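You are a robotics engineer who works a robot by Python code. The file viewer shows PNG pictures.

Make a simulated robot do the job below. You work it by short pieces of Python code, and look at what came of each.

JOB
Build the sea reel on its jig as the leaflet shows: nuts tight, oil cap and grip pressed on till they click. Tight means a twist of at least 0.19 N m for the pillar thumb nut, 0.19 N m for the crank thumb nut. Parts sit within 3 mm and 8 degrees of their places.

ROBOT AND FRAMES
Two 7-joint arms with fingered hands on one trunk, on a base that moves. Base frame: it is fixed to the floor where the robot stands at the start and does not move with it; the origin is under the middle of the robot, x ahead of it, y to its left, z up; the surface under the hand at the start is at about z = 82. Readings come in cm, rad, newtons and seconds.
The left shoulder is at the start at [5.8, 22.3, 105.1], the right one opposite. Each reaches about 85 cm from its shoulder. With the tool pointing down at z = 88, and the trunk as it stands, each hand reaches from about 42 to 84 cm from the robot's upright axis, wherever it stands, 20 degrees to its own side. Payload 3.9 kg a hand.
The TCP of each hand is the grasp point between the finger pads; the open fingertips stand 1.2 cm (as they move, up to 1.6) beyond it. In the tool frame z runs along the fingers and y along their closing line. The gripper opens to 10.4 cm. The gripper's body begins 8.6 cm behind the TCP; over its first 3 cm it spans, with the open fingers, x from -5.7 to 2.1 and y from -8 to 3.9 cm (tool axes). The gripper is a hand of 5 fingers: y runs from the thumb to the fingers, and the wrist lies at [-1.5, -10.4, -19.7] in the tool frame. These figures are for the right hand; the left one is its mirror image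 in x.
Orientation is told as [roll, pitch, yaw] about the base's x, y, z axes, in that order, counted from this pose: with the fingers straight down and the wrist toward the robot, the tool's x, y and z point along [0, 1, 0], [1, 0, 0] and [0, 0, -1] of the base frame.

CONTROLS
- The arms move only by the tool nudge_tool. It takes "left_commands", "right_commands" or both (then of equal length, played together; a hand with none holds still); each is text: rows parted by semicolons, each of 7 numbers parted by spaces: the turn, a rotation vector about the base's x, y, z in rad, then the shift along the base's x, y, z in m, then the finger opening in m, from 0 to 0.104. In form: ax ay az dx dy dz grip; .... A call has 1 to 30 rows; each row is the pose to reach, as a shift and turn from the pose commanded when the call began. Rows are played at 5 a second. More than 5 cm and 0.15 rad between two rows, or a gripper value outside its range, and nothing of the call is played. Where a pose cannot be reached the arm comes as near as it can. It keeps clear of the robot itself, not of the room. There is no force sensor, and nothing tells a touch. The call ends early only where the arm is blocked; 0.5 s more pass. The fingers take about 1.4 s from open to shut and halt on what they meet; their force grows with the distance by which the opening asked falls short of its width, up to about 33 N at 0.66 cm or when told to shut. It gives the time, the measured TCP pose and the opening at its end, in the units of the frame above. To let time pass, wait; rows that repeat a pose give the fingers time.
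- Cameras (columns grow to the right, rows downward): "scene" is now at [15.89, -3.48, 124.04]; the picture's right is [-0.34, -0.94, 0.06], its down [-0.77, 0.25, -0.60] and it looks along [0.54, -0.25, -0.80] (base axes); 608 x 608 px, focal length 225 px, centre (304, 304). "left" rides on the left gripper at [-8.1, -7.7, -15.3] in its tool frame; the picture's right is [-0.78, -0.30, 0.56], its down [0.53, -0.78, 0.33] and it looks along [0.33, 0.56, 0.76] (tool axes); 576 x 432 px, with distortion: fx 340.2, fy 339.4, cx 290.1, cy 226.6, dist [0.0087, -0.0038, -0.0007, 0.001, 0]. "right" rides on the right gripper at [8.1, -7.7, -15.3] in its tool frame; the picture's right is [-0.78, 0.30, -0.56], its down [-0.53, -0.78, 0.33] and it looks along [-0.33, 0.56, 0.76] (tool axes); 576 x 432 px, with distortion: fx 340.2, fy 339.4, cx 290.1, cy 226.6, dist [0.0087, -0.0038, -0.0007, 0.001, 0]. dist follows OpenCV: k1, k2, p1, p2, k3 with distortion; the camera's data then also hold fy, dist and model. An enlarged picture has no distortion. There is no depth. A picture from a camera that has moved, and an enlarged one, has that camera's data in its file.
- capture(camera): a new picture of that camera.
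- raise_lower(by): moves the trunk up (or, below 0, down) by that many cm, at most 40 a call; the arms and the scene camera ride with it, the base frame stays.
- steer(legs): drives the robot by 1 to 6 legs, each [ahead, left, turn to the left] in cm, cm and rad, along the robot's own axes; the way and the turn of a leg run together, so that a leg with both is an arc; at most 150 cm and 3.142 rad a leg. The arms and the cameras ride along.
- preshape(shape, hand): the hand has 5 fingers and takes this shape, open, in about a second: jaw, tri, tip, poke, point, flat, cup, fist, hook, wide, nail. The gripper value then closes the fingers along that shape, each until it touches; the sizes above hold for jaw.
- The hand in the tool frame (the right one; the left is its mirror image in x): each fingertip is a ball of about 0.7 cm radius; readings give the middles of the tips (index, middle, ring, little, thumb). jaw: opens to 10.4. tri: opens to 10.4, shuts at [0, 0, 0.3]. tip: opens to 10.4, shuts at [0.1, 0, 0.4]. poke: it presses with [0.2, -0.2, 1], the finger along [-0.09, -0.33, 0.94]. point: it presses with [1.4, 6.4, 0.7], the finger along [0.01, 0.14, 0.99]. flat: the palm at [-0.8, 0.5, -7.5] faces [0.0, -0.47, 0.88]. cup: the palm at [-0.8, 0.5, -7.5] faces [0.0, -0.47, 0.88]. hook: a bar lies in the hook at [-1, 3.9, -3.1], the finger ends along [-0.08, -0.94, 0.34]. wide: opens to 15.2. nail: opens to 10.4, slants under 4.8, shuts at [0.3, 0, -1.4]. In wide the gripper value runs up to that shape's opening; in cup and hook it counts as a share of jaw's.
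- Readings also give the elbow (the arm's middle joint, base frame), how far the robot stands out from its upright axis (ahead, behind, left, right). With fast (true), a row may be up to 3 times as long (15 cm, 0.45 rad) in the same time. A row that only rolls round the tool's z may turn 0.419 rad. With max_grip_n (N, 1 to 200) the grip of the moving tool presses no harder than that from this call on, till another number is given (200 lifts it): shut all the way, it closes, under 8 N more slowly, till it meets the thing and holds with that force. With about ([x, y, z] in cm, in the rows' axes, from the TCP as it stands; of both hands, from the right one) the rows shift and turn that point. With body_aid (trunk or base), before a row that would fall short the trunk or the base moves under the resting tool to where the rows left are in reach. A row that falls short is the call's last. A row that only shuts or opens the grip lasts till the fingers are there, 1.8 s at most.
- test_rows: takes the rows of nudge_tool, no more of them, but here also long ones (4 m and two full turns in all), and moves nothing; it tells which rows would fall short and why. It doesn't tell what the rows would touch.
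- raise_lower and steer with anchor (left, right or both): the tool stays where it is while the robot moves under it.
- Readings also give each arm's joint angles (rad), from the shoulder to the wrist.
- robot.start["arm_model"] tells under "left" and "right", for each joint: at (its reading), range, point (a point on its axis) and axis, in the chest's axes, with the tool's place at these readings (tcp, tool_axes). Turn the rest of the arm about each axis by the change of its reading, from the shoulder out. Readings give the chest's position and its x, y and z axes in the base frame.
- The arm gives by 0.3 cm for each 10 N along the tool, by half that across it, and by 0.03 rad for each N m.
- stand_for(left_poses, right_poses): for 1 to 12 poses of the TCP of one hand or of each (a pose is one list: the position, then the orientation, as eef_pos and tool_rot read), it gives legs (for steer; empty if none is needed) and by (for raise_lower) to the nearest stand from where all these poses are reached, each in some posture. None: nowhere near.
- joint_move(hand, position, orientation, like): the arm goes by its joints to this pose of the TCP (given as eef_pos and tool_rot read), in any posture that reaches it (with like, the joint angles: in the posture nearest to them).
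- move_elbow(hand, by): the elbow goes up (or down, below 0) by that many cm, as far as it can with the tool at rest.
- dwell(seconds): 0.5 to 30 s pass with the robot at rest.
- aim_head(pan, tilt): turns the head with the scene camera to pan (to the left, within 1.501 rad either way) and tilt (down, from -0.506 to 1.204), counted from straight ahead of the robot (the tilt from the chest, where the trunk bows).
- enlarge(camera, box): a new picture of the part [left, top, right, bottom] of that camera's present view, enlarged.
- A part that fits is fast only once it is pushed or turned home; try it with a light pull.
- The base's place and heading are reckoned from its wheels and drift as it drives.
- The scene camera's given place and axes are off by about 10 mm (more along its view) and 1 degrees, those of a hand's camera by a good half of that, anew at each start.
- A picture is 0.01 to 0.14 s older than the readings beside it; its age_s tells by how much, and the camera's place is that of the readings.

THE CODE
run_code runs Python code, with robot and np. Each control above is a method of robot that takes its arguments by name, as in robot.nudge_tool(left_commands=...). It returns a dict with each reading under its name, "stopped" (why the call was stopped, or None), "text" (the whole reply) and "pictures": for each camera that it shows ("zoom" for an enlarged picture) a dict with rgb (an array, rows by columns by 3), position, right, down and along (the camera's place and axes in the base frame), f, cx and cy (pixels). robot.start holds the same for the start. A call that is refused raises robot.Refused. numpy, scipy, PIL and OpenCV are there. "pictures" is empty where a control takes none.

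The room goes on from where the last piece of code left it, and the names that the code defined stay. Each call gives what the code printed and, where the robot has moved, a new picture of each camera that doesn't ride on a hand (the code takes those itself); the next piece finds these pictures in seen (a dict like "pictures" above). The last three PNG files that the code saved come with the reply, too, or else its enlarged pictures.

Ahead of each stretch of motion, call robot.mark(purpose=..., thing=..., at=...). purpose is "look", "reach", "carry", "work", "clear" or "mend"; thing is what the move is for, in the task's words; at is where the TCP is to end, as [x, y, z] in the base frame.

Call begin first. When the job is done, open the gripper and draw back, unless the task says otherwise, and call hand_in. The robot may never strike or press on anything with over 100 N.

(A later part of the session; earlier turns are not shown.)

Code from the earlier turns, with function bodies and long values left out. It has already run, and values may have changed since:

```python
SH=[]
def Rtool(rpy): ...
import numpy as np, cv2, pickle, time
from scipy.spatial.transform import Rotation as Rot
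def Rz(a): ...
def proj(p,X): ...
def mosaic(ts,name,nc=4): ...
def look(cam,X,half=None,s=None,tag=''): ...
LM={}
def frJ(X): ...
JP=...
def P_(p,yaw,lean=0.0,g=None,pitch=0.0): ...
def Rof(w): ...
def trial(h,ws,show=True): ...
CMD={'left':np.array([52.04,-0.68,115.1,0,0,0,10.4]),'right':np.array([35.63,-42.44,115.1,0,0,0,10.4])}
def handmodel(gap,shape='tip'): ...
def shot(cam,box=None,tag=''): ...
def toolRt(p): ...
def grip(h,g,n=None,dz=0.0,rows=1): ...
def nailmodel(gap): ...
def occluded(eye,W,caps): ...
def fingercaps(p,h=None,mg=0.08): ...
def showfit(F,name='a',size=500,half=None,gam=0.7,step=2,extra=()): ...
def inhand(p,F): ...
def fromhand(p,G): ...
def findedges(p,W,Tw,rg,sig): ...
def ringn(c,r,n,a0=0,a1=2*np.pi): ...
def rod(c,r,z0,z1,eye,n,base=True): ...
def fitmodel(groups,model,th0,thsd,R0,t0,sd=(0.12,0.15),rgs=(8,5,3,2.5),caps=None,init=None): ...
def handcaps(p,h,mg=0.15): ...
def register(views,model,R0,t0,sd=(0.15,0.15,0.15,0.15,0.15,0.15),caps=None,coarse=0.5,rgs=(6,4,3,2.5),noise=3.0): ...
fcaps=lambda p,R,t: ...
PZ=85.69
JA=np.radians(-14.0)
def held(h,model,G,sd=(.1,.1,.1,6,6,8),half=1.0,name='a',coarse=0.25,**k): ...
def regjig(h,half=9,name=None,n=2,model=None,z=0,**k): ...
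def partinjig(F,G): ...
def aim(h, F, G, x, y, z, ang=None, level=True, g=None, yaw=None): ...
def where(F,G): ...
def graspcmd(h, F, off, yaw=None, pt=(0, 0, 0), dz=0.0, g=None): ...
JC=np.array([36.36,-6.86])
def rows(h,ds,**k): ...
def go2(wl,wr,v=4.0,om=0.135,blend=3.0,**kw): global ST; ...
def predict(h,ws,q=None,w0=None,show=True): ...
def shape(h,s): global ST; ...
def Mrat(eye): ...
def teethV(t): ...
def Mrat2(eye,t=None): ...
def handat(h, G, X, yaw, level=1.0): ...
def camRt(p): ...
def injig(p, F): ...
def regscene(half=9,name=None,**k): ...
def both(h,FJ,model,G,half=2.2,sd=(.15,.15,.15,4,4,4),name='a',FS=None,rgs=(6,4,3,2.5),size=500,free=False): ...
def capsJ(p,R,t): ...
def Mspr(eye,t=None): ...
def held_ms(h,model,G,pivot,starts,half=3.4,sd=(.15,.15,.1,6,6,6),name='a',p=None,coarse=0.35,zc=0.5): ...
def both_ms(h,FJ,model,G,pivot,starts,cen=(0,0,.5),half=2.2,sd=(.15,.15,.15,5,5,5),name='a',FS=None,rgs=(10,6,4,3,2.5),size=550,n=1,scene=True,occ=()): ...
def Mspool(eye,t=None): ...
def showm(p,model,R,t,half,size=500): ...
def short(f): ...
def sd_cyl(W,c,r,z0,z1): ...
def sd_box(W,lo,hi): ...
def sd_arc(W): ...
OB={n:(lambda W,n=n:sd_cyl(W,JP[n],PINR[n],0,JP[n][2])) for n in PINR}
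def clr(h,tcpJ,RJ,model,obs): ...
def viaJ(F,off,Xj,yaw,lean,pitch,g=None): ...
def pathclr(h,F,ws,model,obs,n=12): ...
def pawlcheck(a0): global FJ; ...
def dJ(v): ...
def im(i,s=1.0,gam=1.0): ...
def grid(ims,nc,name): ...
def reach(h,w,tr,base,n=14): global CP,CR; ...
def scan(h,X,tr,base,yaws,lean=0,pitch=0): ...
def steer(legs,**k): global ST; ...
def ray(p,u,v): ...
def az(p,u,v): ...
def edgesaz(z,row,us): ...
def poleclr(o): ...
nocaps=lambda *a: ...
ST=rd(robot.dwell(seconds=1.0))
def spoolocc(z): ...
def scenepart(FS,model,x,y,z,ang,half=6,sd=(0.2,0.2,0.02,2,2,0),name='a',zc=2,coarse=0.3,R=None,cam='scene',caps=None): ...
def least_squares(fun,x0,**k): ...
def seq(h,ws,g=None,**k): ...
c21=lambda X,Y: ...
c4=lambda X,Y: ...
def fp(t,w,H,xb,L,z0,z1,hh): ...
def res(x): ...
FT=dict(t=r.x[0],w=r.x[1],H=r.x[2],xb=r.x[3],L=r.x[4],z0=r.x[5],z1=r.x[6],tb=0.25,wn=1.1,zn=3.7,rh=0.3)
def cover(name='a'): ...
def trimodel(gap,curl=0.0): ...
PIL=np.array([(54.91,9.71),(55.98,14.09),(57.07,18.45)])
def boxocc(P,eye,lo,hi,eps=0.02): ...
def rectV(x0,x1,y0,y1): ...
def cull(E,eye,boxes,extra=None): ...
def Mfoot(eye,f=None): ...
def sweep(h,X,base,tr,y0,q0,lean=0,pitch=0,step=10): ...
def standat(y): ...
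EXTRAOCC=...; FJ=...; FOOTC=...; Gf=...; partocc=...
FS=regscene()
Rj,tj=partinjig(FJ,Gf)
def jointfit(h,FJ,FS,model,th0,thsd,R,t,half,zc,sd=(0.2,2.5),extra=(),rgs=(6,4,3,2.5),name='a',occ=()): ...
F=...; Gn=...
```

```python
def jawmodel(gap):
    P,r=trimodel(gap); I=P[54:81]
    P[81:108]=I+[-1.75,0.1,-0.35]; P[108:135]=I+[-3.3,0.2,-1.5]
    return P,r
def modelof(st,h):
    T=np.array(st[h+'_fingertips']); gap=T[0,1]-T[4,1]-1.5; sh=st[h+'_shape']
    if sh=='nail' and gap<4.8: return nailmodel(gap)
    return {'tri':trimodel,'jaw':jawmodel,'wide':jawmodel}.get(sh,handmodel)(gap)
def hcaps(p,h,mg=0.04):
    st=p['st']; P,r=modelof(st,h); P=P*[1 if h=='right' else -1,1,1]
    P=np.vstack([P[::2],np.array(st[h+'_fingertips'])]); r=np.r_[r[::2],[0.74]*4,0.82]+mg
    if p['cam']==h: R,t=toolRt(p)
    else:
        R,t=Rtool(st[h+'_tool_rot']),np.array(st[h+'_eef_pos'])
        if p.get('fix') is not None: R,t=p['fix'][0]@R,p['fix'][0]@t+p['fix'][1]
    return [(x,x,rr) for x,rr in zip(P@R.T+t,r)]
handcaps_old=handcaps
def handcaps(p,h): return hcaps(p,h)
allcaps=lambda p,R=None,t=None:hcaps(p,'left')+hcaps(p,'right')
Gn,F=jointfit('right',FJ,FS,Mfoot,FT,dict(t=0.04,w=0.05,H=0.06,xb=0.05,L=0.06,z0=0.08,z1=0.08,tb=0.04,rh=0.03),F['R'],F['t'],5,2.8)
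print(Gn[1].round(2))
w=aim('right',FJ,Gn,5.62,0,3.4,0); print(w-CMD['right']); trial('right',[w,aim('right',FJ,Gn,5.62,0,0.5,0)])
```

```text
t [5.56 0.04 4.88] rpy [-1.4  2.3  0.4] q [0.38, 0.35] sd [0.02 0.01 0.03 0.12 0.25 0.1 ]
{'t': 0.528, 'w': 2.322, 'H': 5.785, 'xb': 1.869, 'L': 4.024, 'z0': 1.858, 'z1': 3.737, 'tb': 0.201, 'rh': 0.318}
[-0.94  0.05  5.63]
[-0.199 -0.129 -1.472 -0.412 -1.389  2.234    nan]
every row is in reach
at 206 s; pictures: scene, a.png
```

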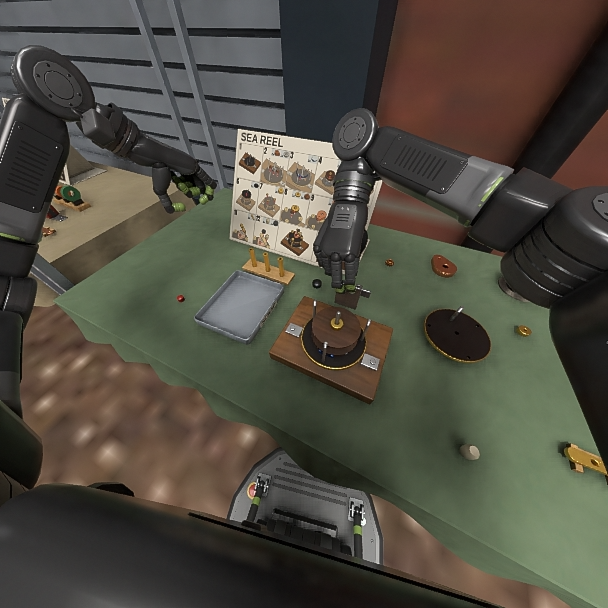

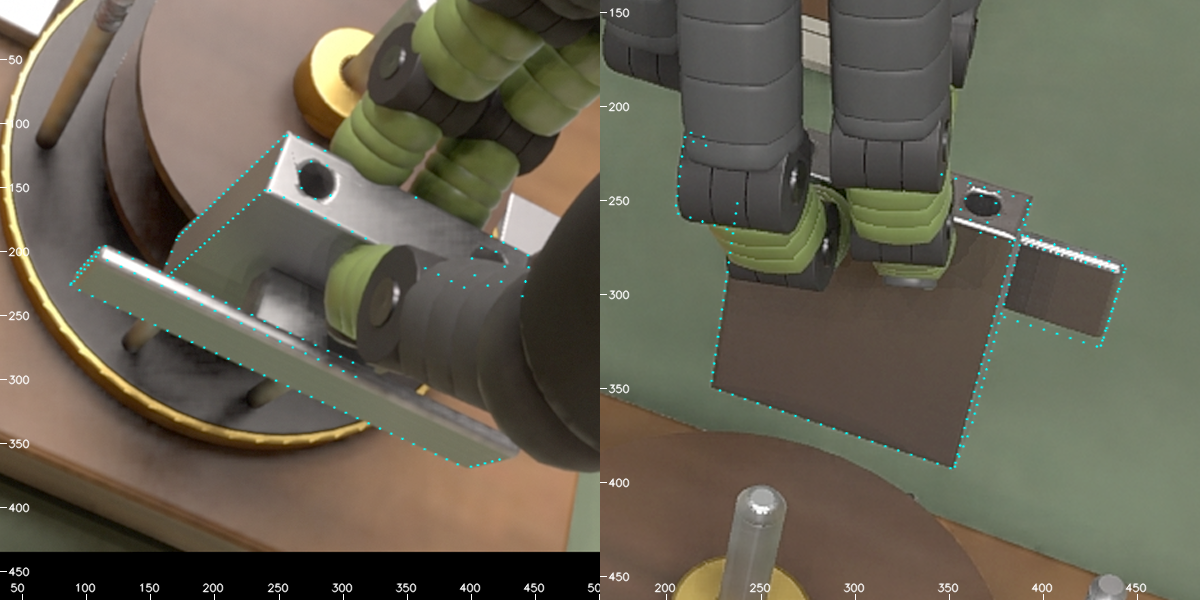

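```python
FT.update(t=0.53,w=2.32,H=5.8,xb=1.87,L=4.02,z0=1.97,z1=3.78,tb=0.2,rh=0.31)
Gf=Gn; c=CMD['right'].copy(); w[6]=0
seq('right',[c+(w-c)*s for s in (0.35,0.75,1.0)])
def handcaps(p,h): return hcaps(p,h)+([] if p['cam']!=h else fingercaps(p))
def measure(h,model,G,half,zc,caps,par=None,sd=(0.15,2.0),name='a',base=(),occ=()):
    global FJ,FS,EXTRAOCC
    b=shot(h); SH.pop(); R,t=fromhand(b,G); Rj=Rz(-JA)@R; tj=Rz(-JA)@(t-np.r_[JC,PZ])
    EXTRAOCC=list(BASEOCC)+partocc(Rj,tj,caps)
    FJ=regjig(h); FS=regscene(); Rj,tj=partinjig(FJ,G)
    G2,F=jointfit(h,FJ,FS,(lambda e,p:model(e)),{},{},Rj,tj,half,zc,sd=sd,name=name,occ=occ)
    print('in hand',G2[1].round(2),'shift',(G2[1]-G[1]).round(2),'turned',np.degrees(Rot.from_matrix(G2[0]@G[0].T).as_rotvec()).round(1))
    return G2,F
BASEOCC=spoolocc(1.3)
Gf,F=measure('right',Mfoot,Gf,5,2.8,FOOTC)
```

```text
right t 207.2 at [ 41.91  -8.37  94.86 165.47   9.57  -0.63   0.46] err [ 0.16 -0.1   0.1   0.07  0.15 -0.08] q [ 1.8   0.09 -1.57  1.09  2.27 -1.94 -1.7 ] elbow [ 35. -31. 112.]
t [36.35 -6.94 85.71] rpy [ -0.   -0.  -13.8] q (0.51, 403, 431) sd [0.01 0.01 0.03 0.09 0.13 0.07]
t [36.51 -6.8  85.66] rpy [ -0.  -0. -14.] q (0.25, 657, 667) sd [0.02 0.01 0.04 0.08 0.14 0.06]
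t [5.74 0.03 3.35] rpy [ 1.4 -0.8  1.2] q [0.46, 0.53] sd [0.01 0.01 0.01 0.11 0.16 0.09]
in hand [-1.03 -0.04  5.63] shift [-0.09 -0.09 -0.  ] turned [ 0.8 -1.4 -0.9]
at 207 s; pictures: scene, a.png
```

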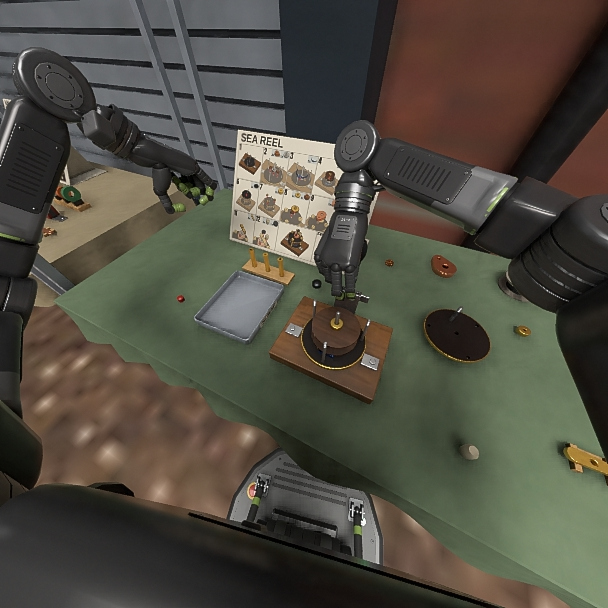

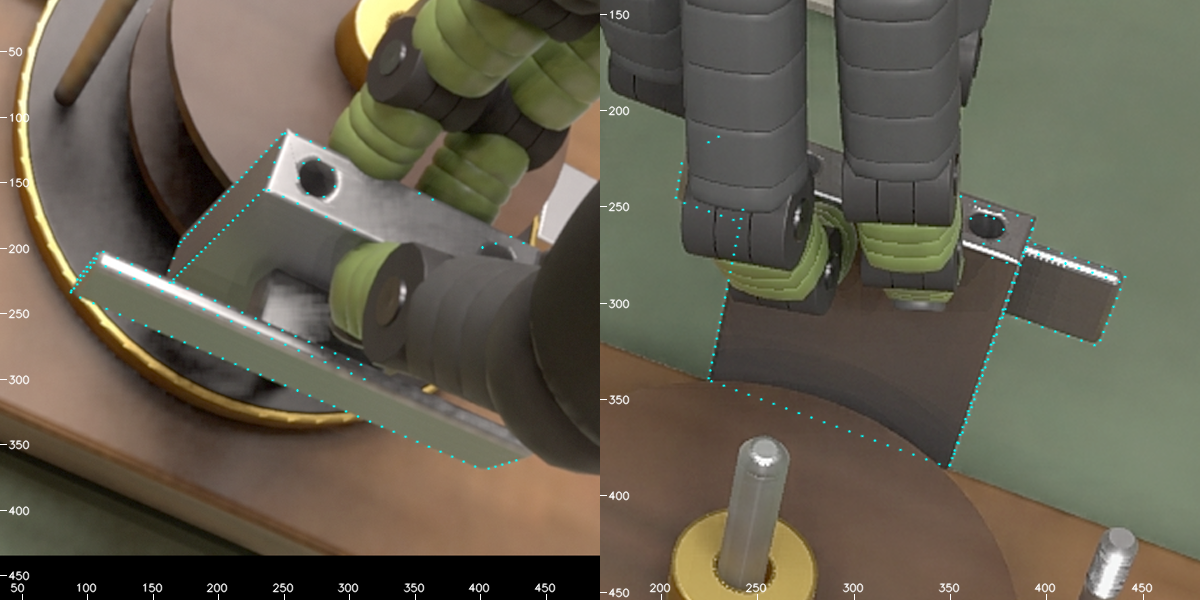

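```python
print(ST['right_fingertips'])
mosaic(FJ['ts'],'b',4)
G1,F1,ts=held('right',Mfoot,Gf,sd=(0.2,0.2,0.2,3,3,3),half=5.5,coarse=0.2); where(FJ,G1)
for i in (366,367,369):
    p=SH[i]; R,t=fromhand(p,Gf); Fx=register(p,Mfoot,R,t,(0.2,0.2,0.2,3,3,3),caps=fcaps,coarse=0.2,rgs=(8,5,3,2.5)); Gx=inhand(p,Fx)
    print(i,Gx[1].round(2),np.degrees(Rot.from_matrix(Gx[0]@Gf[0].T).as_rotvec()).round(1),Fx['q'])
Fx=scenepart(FS,Mfoot,*F['t'],0,R=F['R'],half=5,sd=(0.15,0.15,0.03,1.5,1.5,1.5),zc=2.5,name='c',coarse=0.1,caps=lambda p,R,t:allcaps(p)+partocc(FS['R'],FS['t'],BASEOCC))
```

```text
[[0.89, 0.95, 0.43], [-0.95, 1.07, 0.4], [-2.54, -0.39, -6.51], [-3.71, -0.51, -7.04], [0.08, -1.0, 0.26]]
t [41.93 -8.32 89.06] rpy [  0.8  -1.  -12.3] q (0.52, 372, 376) sd [0.02 0.02 0.07 0.28 0.31 0.16]
in hand [-0.98 -0.05  5.64] turned by [ 0.2  0.6 -0.2] shot 388
part in jig [ 5.75 -0.02  3.35] [ 0.9 -1.   1.5]
366 [-1.03 -0.13  5.57] [ 0.9 -0.3  2.1] (0.25, 377, 384)
367 [-1.03 -0.1   5.62] [ 0.7 -0.1  1.7] (0.25, 382, 383)
369 [-0.9  -0.01  5.65] [-0.2  1.8  1. ] (0.46, 374, 376)
t [42.13 -8.15 89.01] rpy [  1.8  -0.6 -13.2] q (0.51, 252, 268) sd [0.04 0.02 0.03 0.29 0.51 0.43]
scene : part in jig [5.78 0.06 3.35] [ 1.8 -0.6  0.8]
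at 207 s; pictures: b.png, a.png, c.png
```

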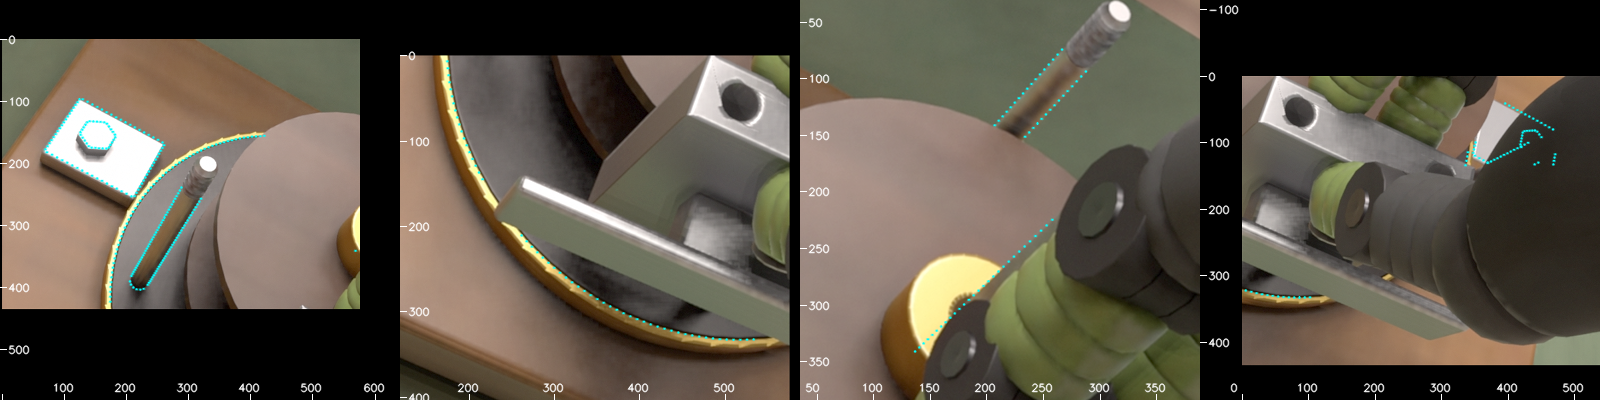

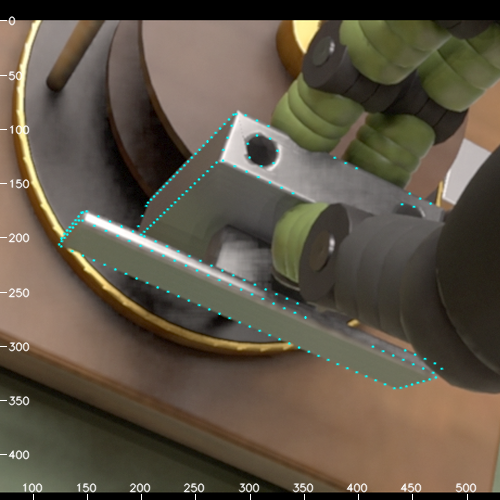

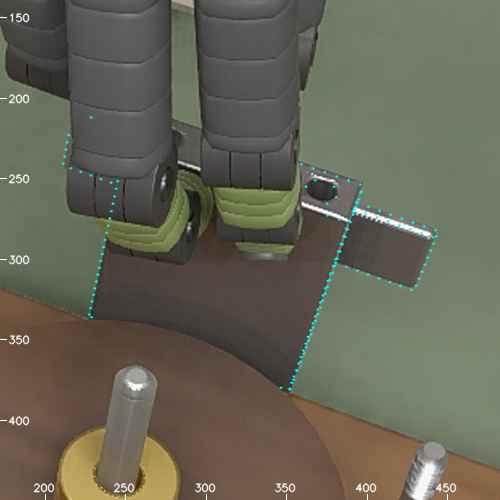

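```python
seq('right',[aim('right',FJ,Gf,5.62,0,z,0,level=0.8) for z in (3.25,3.0,2.75,2.45,2.0)])
Gf,F=measure('right',Mfoot,Gf,5,2.8,FOOTC,occ=BASEOCC)
```

```text
right t 208.6 at [ 41.86  -8.21  93.49 164.1   10.77  -0.97   0.46] err [ 0.14 -0.03  0.08 -0.04  0.17  0.16] q [ 1.78  0.08 -1.57  1.08  2.26 -1.93 -1.68] elbow [ 35. -31. 111.]
t [36.36 -6.86 85.65] rpy [ -0.   -0.  -13.8] q (0.52, 375, 425) sd [0.02 0.01 0.04 0.09 0.13 0.07]
t [36.51 -6.81 85.66] rpy [ -0.  -0. -14.] q (0.25, 656, 667) sd [0.02 0.01 0.04 0.08 0.14 0.06]
t [ 5.64 -0.04  2.02] rpy [ 0.3 -0.7 -0.1] q [0.51, 0.53] sd [0.01 0.01 0.01 0.13 0.17 0.1 ]
in hand [-1.04 -0.04  5.66] shift [-0.01 -0.01  0.03] turned [ 0.3 -0.  -0. ]
at 209 s; pictures: scene, a.png
```

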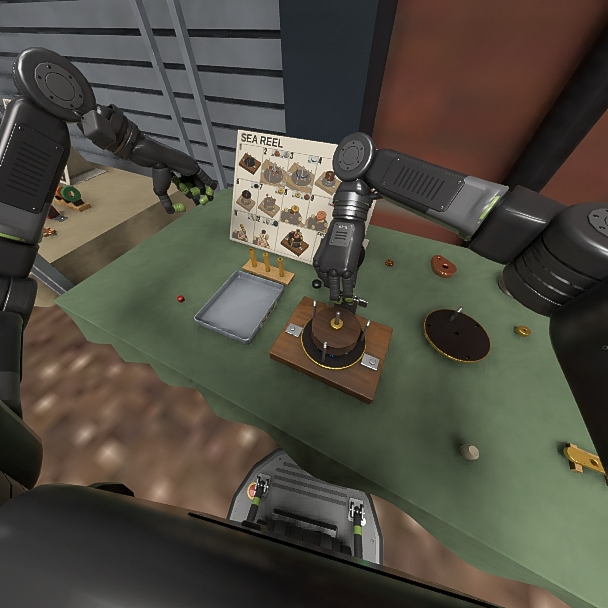

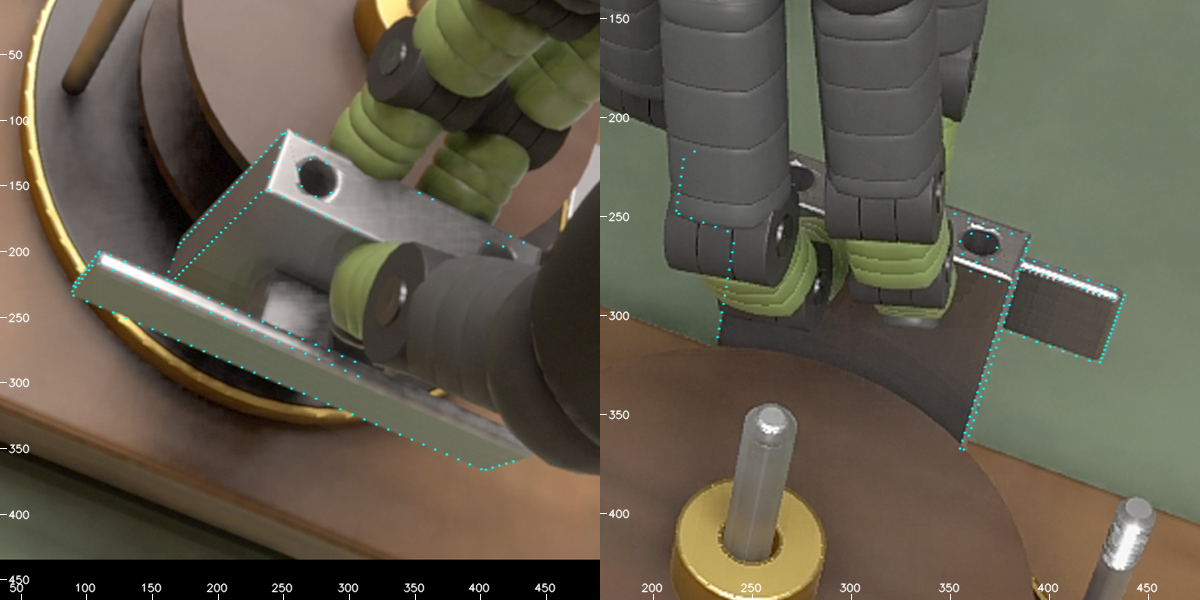

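```python
print('tips in foot',((np.array(ST['right_fingertips'])-Gf[1])@Gf[0])[[0,1,4]].round(2))
seq('right',[aim('right',FJ,Gf,5.62,0,z,0,level=0.5) for z in (1.5,0.9,0.5,0.35)])
robot.mark(purpose='clear',thing='foot',at=[float(x) for x in CMD['right'][:3]])
grip('right',2.2,200)
EXTRAOCC=list(BASEOCC)+partocc(np.eye(3),np.array([5.62,0,0]),FOOTC)
FJ=regjig('right'); FS=regscene()
_,F=jointfit('right',FJ,FS,(lambda e,p:Mfoot(e)),{},{},np.eye(3),np.array([5.62,0,0.1]),5,2.8,sd=(0.15,1.5),occ=BASEOCC,rgs=(10,6,4,3,2.5))
```

```text
tips in foot [[-0.87 -0.87  5.53]
 [-0.93  0.94  5.21]
 [ 1.11 -0.12  5.49]]
right t 209.6 at [ 41.88  -8.21  91.88 164.04  11.    -1.55   0.36] err [ 0.13 -0.08  0.13 -0.17  0.23 -0.07] q [ 1.74  0.08 -1.58  1.07  2.24 -1.92 -1.69] elbow [ 36. -30. 110.]
right t 211.1 at [ 41.88  -8.22  91.93 164.04  11.    -1.55   1.97] err [ 0.13 -0.09  0.18 -0.17  0.23 -0.07] q [ 1.74  0.08 -1.58  1.07  2.24 -1.92 -1.69] elbow [ 35. -31. 110.]
   tips [[0.87, 1.75, 0.47], [-0.87, 1.79, 0.47], [-2.54, -0.67, -5.7], [-3.63, -0.77, -6.37], [-0.18, -1.96, 0.43]] chest [-1.01, -7.59, 108.91]
t [36.41 -6.96 85.77] rpy [  0.   -0.1 -13.8] q (0.51, 366, 421) sd [0.02 0.01 0.03 0.08 0.13 0.07]
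t [36.51 -6.81 85.66] rpy [ -0.  -0. -14.] q (0.25, 657, 667) sd [0.02 0.01 0.04 0.08 0.14 0.06]
t [ 5.56 -0.03 -0.  ] rpy [-0.2 -0.7  0.2] q [0.51, 0.55] sd [0.02 0.01 0.01 0.15 0.18 0.13]
at 211 s; pictures: scene, a.png
```

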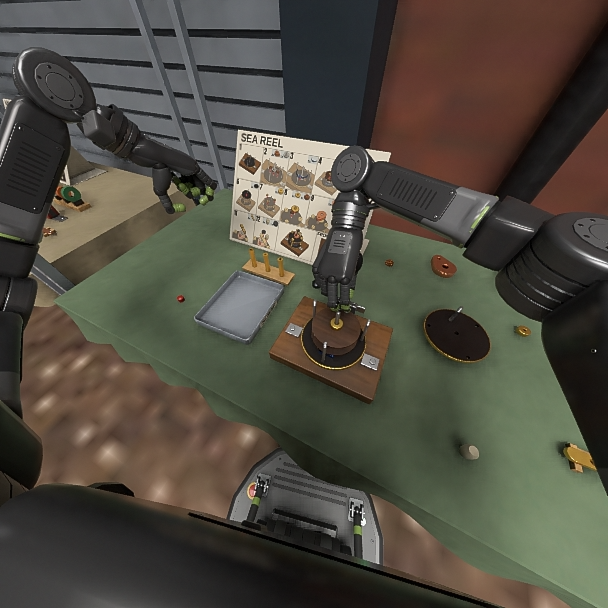

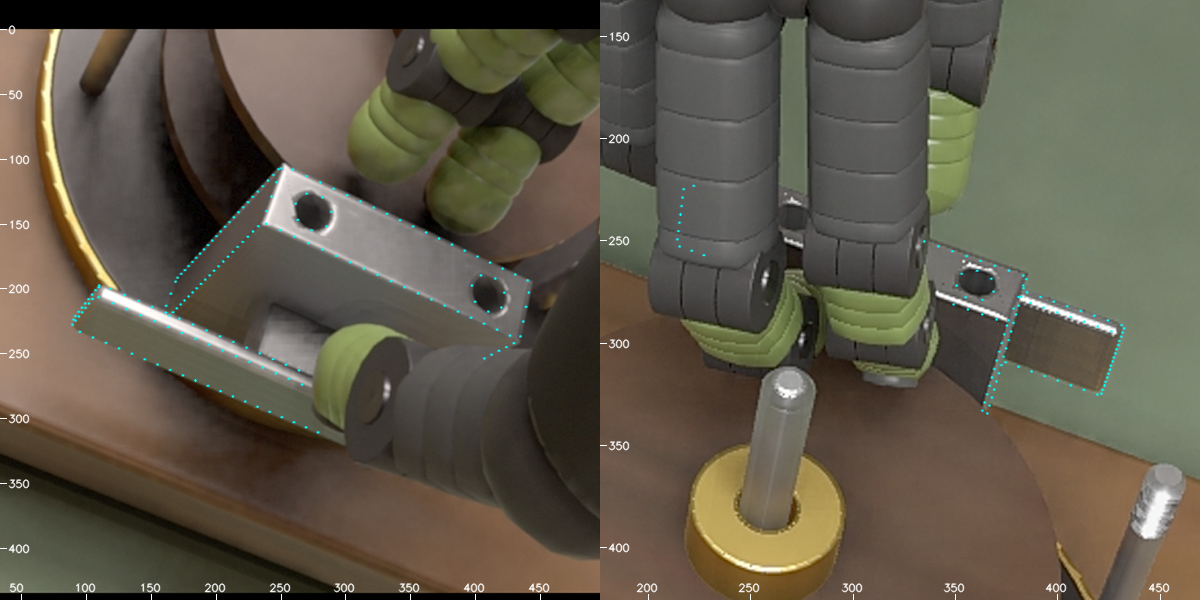

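```python
PL=dict(rc=0.62,rm=0.52,H=5.8,hc=0.6,rb=0.33)
def Mpil(eye,f=None):
    f=f or PL; b=np.arctan2(eye[1],eye[0])
    return [ringn((0,0,f['H']),f['rc'],30),ringn((0,0,f['H']),f['rb'],14),ringn((0,0,0),f['rc'],20,b-1.35,b+1.35)]+rod((0,0),f['rm'],f['hc']+0.9,f['H']-f['hc']-0.9,eye,30,False)+rod((0,0),f['rc'],0.05,f['hc']-0.1,eye,5,False)+rod((0,0),f['rc'],f['H']-f['hc']+0.1,f['H']-0.05,eye,5,False)
pl=[look('left',[*q,86],half=3.8) for q in PIL]; ps=look('scene',[*PIL[1],86],half=7)
grid([cv2.resize(p['rgb'],None,fx=1.3,fy=1.3) for p in pl+[ps]],2,'a')
```

```text
at 211 s; pictures: a.png
```

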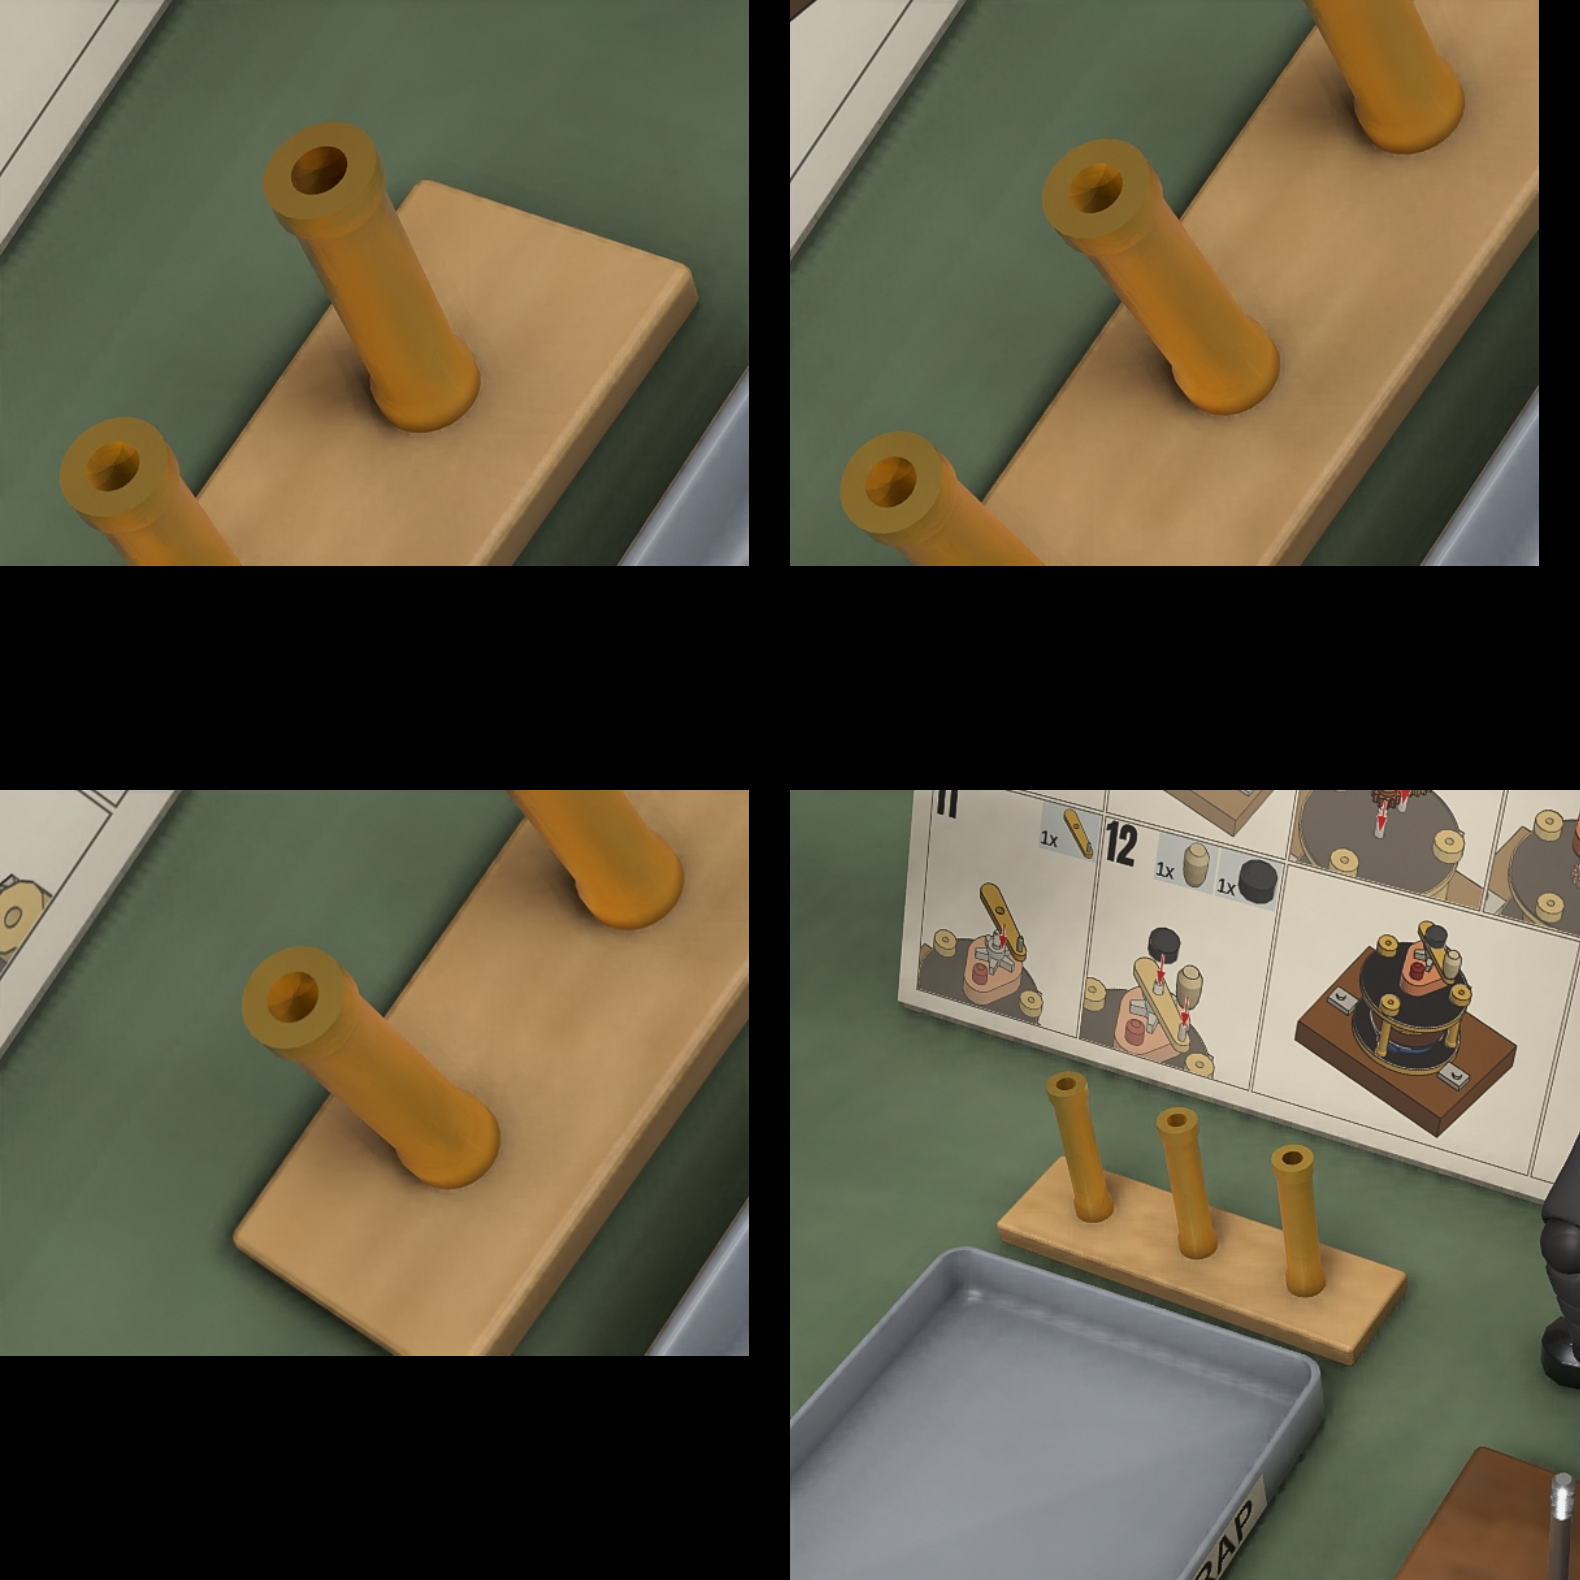

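```python
for k in range(3):
    th,Fs=fitmodel([[pl[k]]],Mpil,PL,dict(rc=0.06,rm=0.06,H=0.01,hc=0.01,rb=0.04),np.eye(3),np.array([*PIL[k],83.0]),sd=(0.4,0.4,0.1,0.2,0.2,0.01),rgs=(24,14,8,5,3,2.5))
    th2,Fs2=fitmodel([[ps]],Mpil,PL,dict(rc=0.06,rm=0.06,H=0.01,hc=0.01,rb=0.04),np.eye(3),np.array([*PIL[k],83.0]),sd=(0.4,0.4,0.1,0.2,0.2,0.01),rgs=(10,8,5,3,2.5))
    print(th,Fs[0]['t'].round(2),Fs[0]['q']); print(th2,Fs2[0]['t'].round(2),Fs2[0]['q'])
    if k==0: ts=[]
    ts+=showfit(Fs[0],None,450)+showfit(Fs2[0],None,450)
mosaic(ts,'a',3)
print({k:np.round(LM[k],2) for k in ('phC','phL','phR','phB','post')})
TP=dict(R=6.85,Ri=6.67,T=0.5,rh=0.35,rc=0.47,px=3.55,rp=0.37,hp=4.9)
def Mtop(eye,f=None):   # origin: centre of the top face
    f=f or TP; b=np.arctan2(eye[1],eye[0])
    E=[ringn((0,0,0),f['Ri'],160),ringn((0,0,-f['T']),f['R'],50,b-1.0,b+1.0),ringn((0,0,0),f['rc'],16)]
    E+=[ringn((*JP[s][:2],0),f['rh'],16) for s in ('stL','stR','stF')]
    E+=rod((f['px'],0),f['rp'],0.1,f['hp']-1.3,eye,16)+[ringn((f['px'],0,f['hp']),f['rp']-0.08,8)]
    return E
pt=look('scene',[44.2,-33.4,85],half=8)
th,Fs=fitmodel([[pt],[SH[27]],[SH[20]]],Mtop,TP,dict(R=0.05,Ri=0.02,T=0.1,rh=0.04,rc=0.04,px=0.1,rp=0.04,hp=0.2),Rz(np.radians(11)),np.array([44.2,-33.4,84.1]),sd=(0.4,0.4,0.3,0.3,0.3,3),rgs=(14,8,5,3,2.5))
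print(th); ts=[]
for F in Fs: ts+=showfit(F,None,550)
mosaic(ts,'b',3)
```

```text
{'rc': np.float64(0.692), 'rm': np.float64(0.593), 'H': np.float64(5.8), 'hc': np.float64(0.6), 'rb': np.float64(0.343)} [54.9   9.72 83.01] (0.03, 143, 144)
{'rc': np.float64(0.683), 'rm': np.float64(0.577), 'H': np.float64(5.8), 'hc': np.float64(0.6), 'rb': np.float64(0.333)} [54.98  9.7  83.01] (0.21, 144, 144)
t [54.9   9.72 83.01] rpy [ 0. -0. -0.] q (0.03, 143, 144) sd [0.04 0.05 0.09 0.14 0.13 0.01]
t [54.98  9.7  83.01] rpy [0. 0. 0.] q (0.21, 144, 144) sd [0.1  0.04 0.09 0.18 0.19 0.01]
{'rc': np.float64(0.693), 'rm': np.float64(0.592), 'H': np.float64(5.8), 'hc': np.float64(0.6), 'rb': np.float64(0.34)} [55.99 14.08 83.  ] (0.05, 144, 144)
{'rc': np.float64(0.682), 'rm': np.float64(0.575), 'H': np.float64(5.8), 'hc': np.float64(0.6), 'rb': np.float64(0.329)} [56.06 14.06 83.01] (0.24, 144, 144)
t [55.99 14.08 83.  ] rpy [ 0. -0. -0.] q (0.05, 144, 144) sd [0.05 0.04 0.09 0.13 0.14 0.01]
t [56.06 14.06 83.01] rpy [-0.  0. -0.] q (0.24, 144, 144) sd [0.11 0.05 0.09 0.18 0.19 0.01]
{'rc': np.float64(0.692), 'rm': np.float64(0.591), 'H': np.float64(5.8), 'hc': np.float64(0.6), 'rb': np.float64(0.342)} [57.07 18.44 83.01] (0.03, 144, 144)
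{'rc': np.float64(0.683), 'rm': np.float64(0.575), 'H': np.float64(5.8), 'hc': np.float64(0.6), 'rb': np.float64(0.331)} [57.16 18.43 83.01] (0.2, 144, 144)
t [57.07 18.44 83.01] rpy [ 0. -0. -0.] q (0.03, 144, 144) sd [0.05 0.02 0.09 0.12 0.15 0.01]
t [57.16 18.43 83.01] rpy [0. 0. 0.] q (0.2, 144, 144) sd [0.11 0.06 0.09 0.18 0.19 0.01]
{'phC': array([ 44.21, -33.51,  83.94]), 'phL': array([ 45.12, -27.75,  83.94]), 'phR': array([ 47.22, -38.49,  83.94]), 'phB': array([ 38.51, -34.61,  83.94]), 'post': array([ 47.68, -32.83,  88.89])}
{'R': np.float64(6.8), 'Ri': np.float64(6.655), 'T': np.float64(0.604), 'rh': np.float64(0.363), 'rc': np.float64(0.463), 'px': np.float64(3.499), 'rp': np.float64(0.387), 'hp': np.float64(4.966)}
t [ 44.24 -33.54  83.93] rpy [-0. -0. 11.] q (0.21, 319, 320) sd [0.06 0.05 0.08 0.15 0.15 0.2 ]
t [ 44.27 -33.5   83.83] rpy [ 0.   0.1 11. ] q (0.22, 318, 318) sd [0.03 0.01 0.08 0.2  0.23 0.16]
t [ 44.24 -33.51  83.92] rpy [-0. -0. 11.] q (0.2, 319, 320) sd [0.06 0.05 0.08 0.13 0.14 0.19]
at 211 s; pictures: a.png, b.png
```

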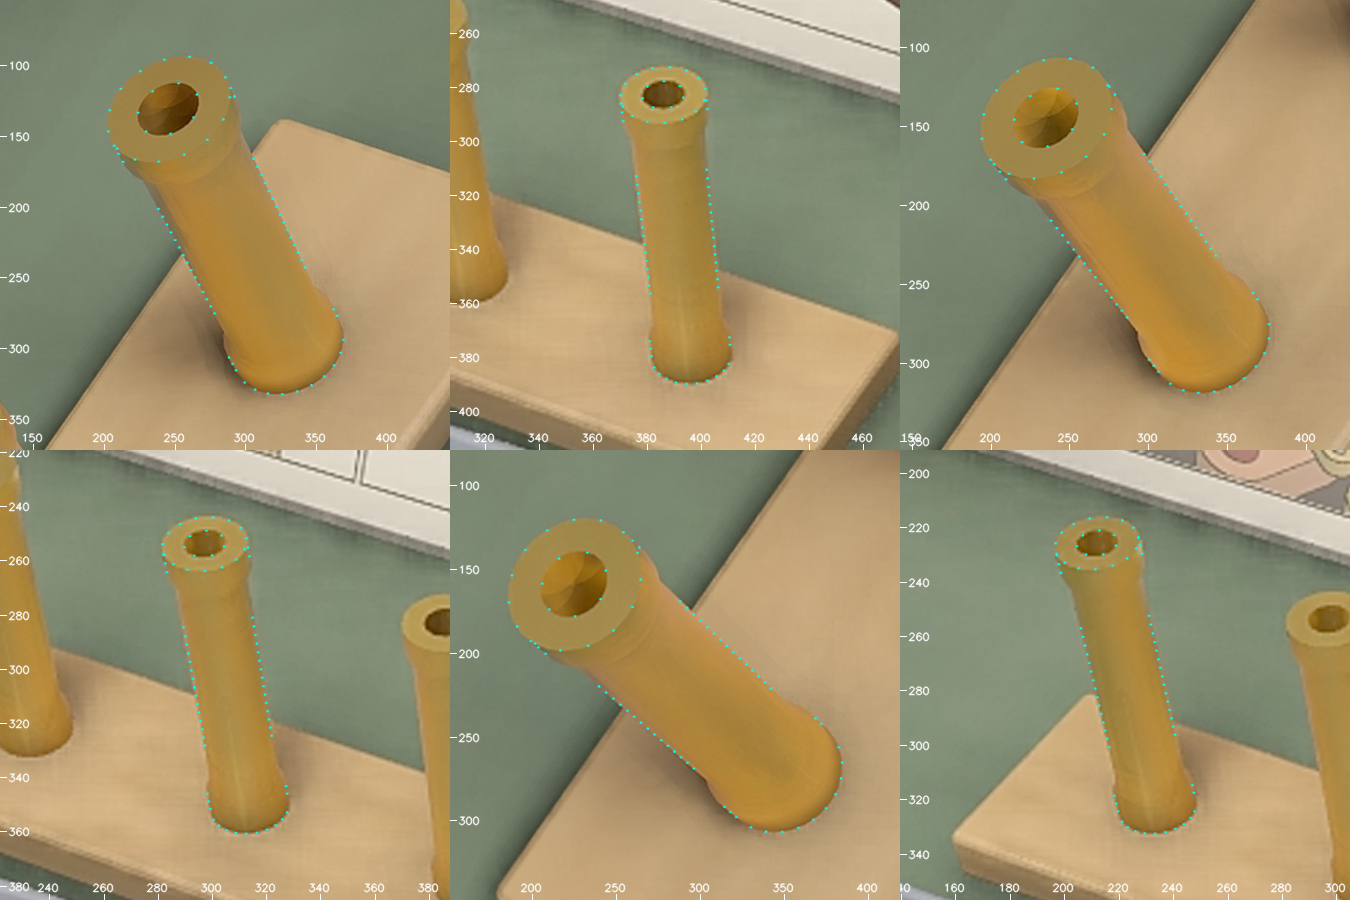

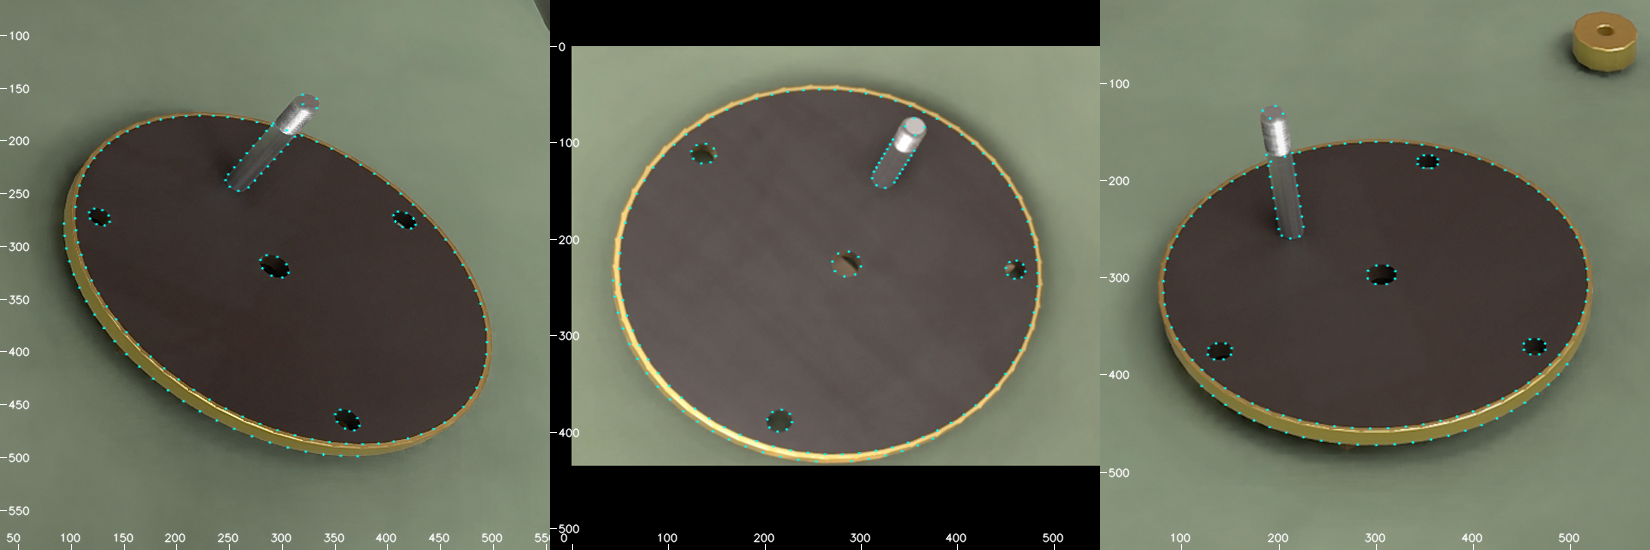

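```python
PL.update(rc=0.69,rm=0.59,rb=0.34); TP.update(R=6.82,Ri=6.66,T=0.6,rh=0.36,rc=0.465,px=3.5,rp=0.385,hp=4.96)
OB['foot']=lambda W:np.minimum(sd_box(W,(5.09,-2.32,0),(6.15,2.32,5.8)),sd_box(W,(6.15,-4.02,1.97),(7.5,4.02,3.78)))
for s in ('fpL','fpR'): OB.pop(s,None)
Mc=handmodel(1.1); Mo=handmodel(2.6)
for s in ('stR','stF','stL'):
    obs={k:v for k,v in OB.items() if k!=s}; line=[]
    for psi in range(-150,61,15):
        R=Rof(P_([0,0,0],psi,0)); t=np.array([*JP[s][:2],5.25])-R@[0,0,0.38]
        c=min(clr('left',t,R,Mc,obs)[0],clr('left',t,R,Mo,obs)[0]); line.append('%d:%.1f %s'%(psi,c[0],c[1][:4]))
    print(s,' | '.join(line))
    o=sweep('left',frJ([*JP[s][:2],PZ+5.7]),ST['robot x, y, heading'],3,-70,[1.1,0.72,-0.76,2.0,1.6,-1.5,-0.24]); print('   reach',{y:(round(v[1][2]),round(v[0][3],1)) for y,v in sorted(o.items()) if y%30==0})
print(short(go2))
```

```text
stR -150:0.5 spoo | -135:0.1 spoo | -120:-0.1 spoo | -105:-0.1 spoo | -90:-0.1 spoo | -75:-0.1 spoo | -60:-0.1 spoo | -45:-0.1 spoo | -30:-0.1 spoo | -15:-0.0 spoo | 0:0.3 spoo | 15:0.6 spoo | 30:0.5 spoo | 45:0.1 spoo | 60:-0.2 spoo
   reach {-240: (117, np.float64(1.2)), -210: (113, np.float64(1.2)), -180: (105, np.float64(1.2)), -150: (99, np.float64(1.4)), -120: (98, np.float64(1.7)), -90: (96, np.float64(1.9)), -60: (96, np.float64(2.1)), -30: (97, np.float64(2.1)), 0: (104, np.float64(2.1)), 30: (113, np.float64(1.9)), 60: (117, np.float64(1.7)), 90: (124, np.float64(1.4))}
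stF -150:-0.1 spoo | -135:-0.1 spoo | -120:0.1 spoo | -105:0.4 spoo | -90:0.7 spoo | -75:0.3 spoo | -60:-0.0 spoo | -45:-0.2 spoo | -30:-0.2 spoo | -15:-0.2 spoo | 0:-0.2 spoo | 15:-0.2 spoo | 30:-0.2 spoo | 45:-0.2 spoo | 60:-0.0 spoo
   reach {-270: (117, np.float64(1.9)), -240: (115, np.float64(1.7)), -210: (109, np.float64(1.7)), -180: (101, np.float64(1.7)), -150: (97, np.float64(1.8)), -120: (96, np.float64(2.0)), -90: (95, np.float64(2.2)), -60: (95, np.float64(2.4)), -30: (96, np.float64(2.5)), 0: (108, np.float64(2.4)), 30: (115, np.float64(2.3)), 60: (122, np.float64(2.1)), 90: (132, np.float64(1.9))}
stL -150:-0.2 spoo | -135:-0.2 spoo | -120:-0.2 spoo | -105:-0.2 spoo | -90:-0.2 spoo | -75:-0.2 spoo | -60:-0.2 spoo | -45:0.1 spoo | -30:0.5 spoo | -15:0.6 spoo | 0:0.3 spoo | 15:-0.0 spoo | 30:-0.1 spoo | 45:-0.1 spoo | 60:-0.1 spoo
   reach {-240: (117, np.float64(1.5)), -210: (114, np.float64(1.4)), -180: (107, np.float64(1.4)), -150: (99, np.float64(1.5)), -120: (97, np.float64(1.7)), -90: (96, np.float64(1.9)), -60: (96, np.float64(2.1)), -30: (96, np.float64(2.2)), 0: (99, np.float64(2.2)), 30: (111, np.float64(2.1)), 60: (116, np.float64(1.9)), 90: (124, np.float64(1.7))}
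dense + NULL 'left' wl, v om, blend call5 =>WL; dense + NULL 'right' wr, v om, blend call5 =>WR; max + NULL len + NULL WL call1 len + NULL WR call1 call2 =>n; n L1 <fn> make_function set_function_attribute closure =>st; st 'left' WL call2 =>WL, st; 'right' WR call2 =>WR; np .unique + NULL|self np .linspace + NULL|self 0 n 1 - min + NULL n 30 call2 call3 .round + NULL|self call0 .astype + NULL|self int call1 call1 =>ix; robot .test_rows + NULL|self rowtext + NULL 'left' ix get_iter i swap L0 swap get_iter for_iter =>i, WL; i [] list_append jump_backward end_for pop_top swap =>i; call2 rowtext + NULL 'right' ix get_iter i swap L0 swap get_iter for_iter =>i, WR; i [] list_append jump_backward end_for pop_top swap =>i; call2 ('left_commands', 'right_commands') call_kw 'text' [] =>t; t .startswith + NULL|self 'every' call1 to_bool if_true RuntimeError + NULL t call1 raise_varargs range + NULL 0 n 30 call3 get_iter for_iter =>k; robot .nudge_tool () rowtext + NULL 'left' WL, k k 30 + binary_slice call2 rowtext + NULL 'right' WR, k k 30 + binary_slice call2 ('left_commands', 'right_commands') build_const_key_map kw dict_merge call_function_ex =>r; rd + NULL r call1 =>ST; np .array + NULL|self WL, k k 30 + binary_slice -1 [] call1 CMD 'left' store_subscr np .array + NULL|self WR, k k 30 + binary_slice -1 [] call1 CMD 'right' store_subscr r 'stopped' [] to_bool if_true jump_backward print + NULL 'STOPPED' r 'text' [] None 500 binary_slice call2 pop_top sync + NULL 'left' call1 pop_top sync + NULL 'right' call1 pop_top pop_top jump_forward end_for pop_top stat + NULL 'left' True call2 pop_top stat + NULL 'right' call1 pop_top return_const None swap pop_top swap =>i; reraise swap pop_top swap =>i; reraise
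at 211 s; pictures: none, as the robot has not moved
```

```python
robot.mark(purpose='reach',thing='first pillar',at=[54.9,9.72,91.2])
shape('left','tip')
c=CMD['right'].copy()
wr=[c+[0,0,5.5,0,-3,0,0],P_([44,-22,99],135,2,3),P_([44.24,-33.5,94],105,0,3)]
wl=[P_([53.5,14,96],-22,0,4),P_([54.9,9.72,91.2],-14,0,3.0)]
go2(wl,wr,v=3.2,blend=2.5)
def onrack(k):
    p=look('left',[*PIL[k],86.5],half=3.8)
    F=register(p,Mpil,np.eye(3),np.array([*PIL[k],83.0]),(0.3,0.3,0.15,0.5,0.5,0),caps=allcaps,coarse=0.5,rgs=(12,8,5,3,2.5)); F['ts']=showfit(F,'a'); F['cmd']=CMD['left'].copy()
    print('pillar top in tool',(inhand(p,F)[0]@[0,0,5.8]+inhand(p,F)[1]).round(2),ST['left_fingertips'])
    return F
Fp=onrack(0)
```

```text
left t 215.2 at [ 55.23   9.72  91.2  -14.27   0.17   0.06   2.94] err [ 0.33  0.    0.   -0.27  0.17  0.06] q [ 1.24  0.69 -0.86  1.78  0.91 -1.49  0.58] elbow [27. 34. 98.]
   tips [[-0.05, 2.2, 0.36], [0.92, -0.41, -4.71], [2.45, -0.7, -5.44], [3.59, -0.75, -6.18], [0.03, -2.33, 0.3]] chest [-1.2, -7.96, 109.07]
right t 215.2 at [ 44.35 -33.52  93.97 105.25   0.06  -0.29   2.65] err [ 0.11 -0.02 -0.03  0.25  0.06 -0.29] q [ 1.78  1.01 -1.54  1.54  2.24 -1.5  -1.29] elbow [ 21. -57. 111.]
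t [54.83  9.69 83.  ] rpy [ 0.  -0.1 -0. ] q (0.24, 144, 144) sd [0.04 0.03 0.1  0.19 0.23 0.  ]
pillar top in tool [-0.15 -0.37  2.35] [[-0.05, 2.2, 0.36], [0.92, -0.41, -4.71], [2.45, -0.7, -5.44], [3.59, -0.75, -6.18], [0.03, -2.33, 0.3]]
at 215 s; pictures: scene, a.png
```

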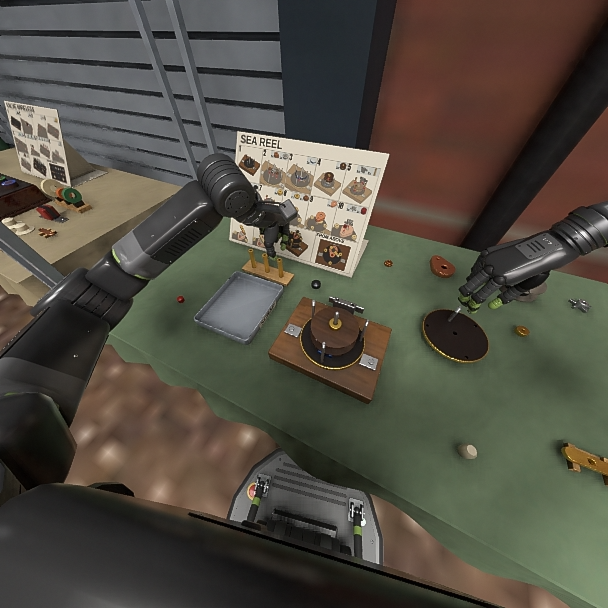

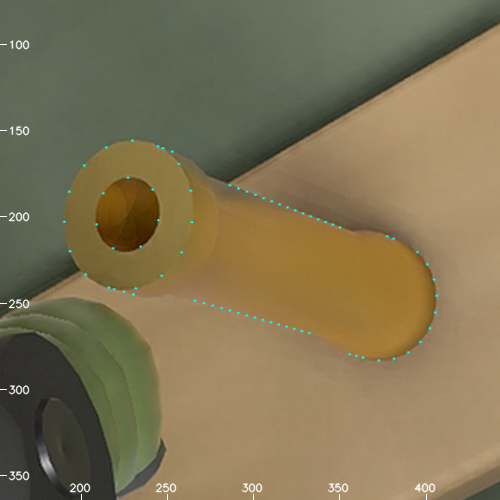

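```python
def pickpillar(Fp,k):
    w=graspcmd('left',Fp,(-0.05,-0.03,0.36),pt=(0,0,5.0),g=2.3); c=CMD['left'].copy()
    Wl=[]
    for s,u in ((0.2,0.6),(0.5,1),(0.85,1),(1,1)):
        x=c+(w-c)*u; x[2]=c[2]+(w[2]-c[2])*s; x[6]=c[6]+(w[6]-c[6])*s; Wl.append(x)
    seq('left',Wl)
    return onrack(k)
Fp=pickpillar(Fp,0)
```

```text
left t 216.5 at [ 54.83   9.68  88.39 -14.27   0.17   0.17   2.2 ] err [ 0.28 -0.04 -0.02 -0.27  0.17  0.17] q [ 1.18  0.7  -0.87  1.8   0.87 -1.44  0.59] elbow [26. 35. 97.]
t [54.8   9.68 82.99] rpy [-0.  -0.2  0. ] q (0.22, 144, 144) sd [0.04 0.03 0.09 0.2  0.26 0.  ]
pillar top in tool [-0.06 -0.02 -0.5 ] [[0.02, 1.97, 0.43], [0.92, -0.41, -4.71], [2.45, -0.7, -5.44], [3.75, -0.82, -6.15], [-0.04, -2.04, 0.29]]
at 216 s; pictures: scene, a.png
```

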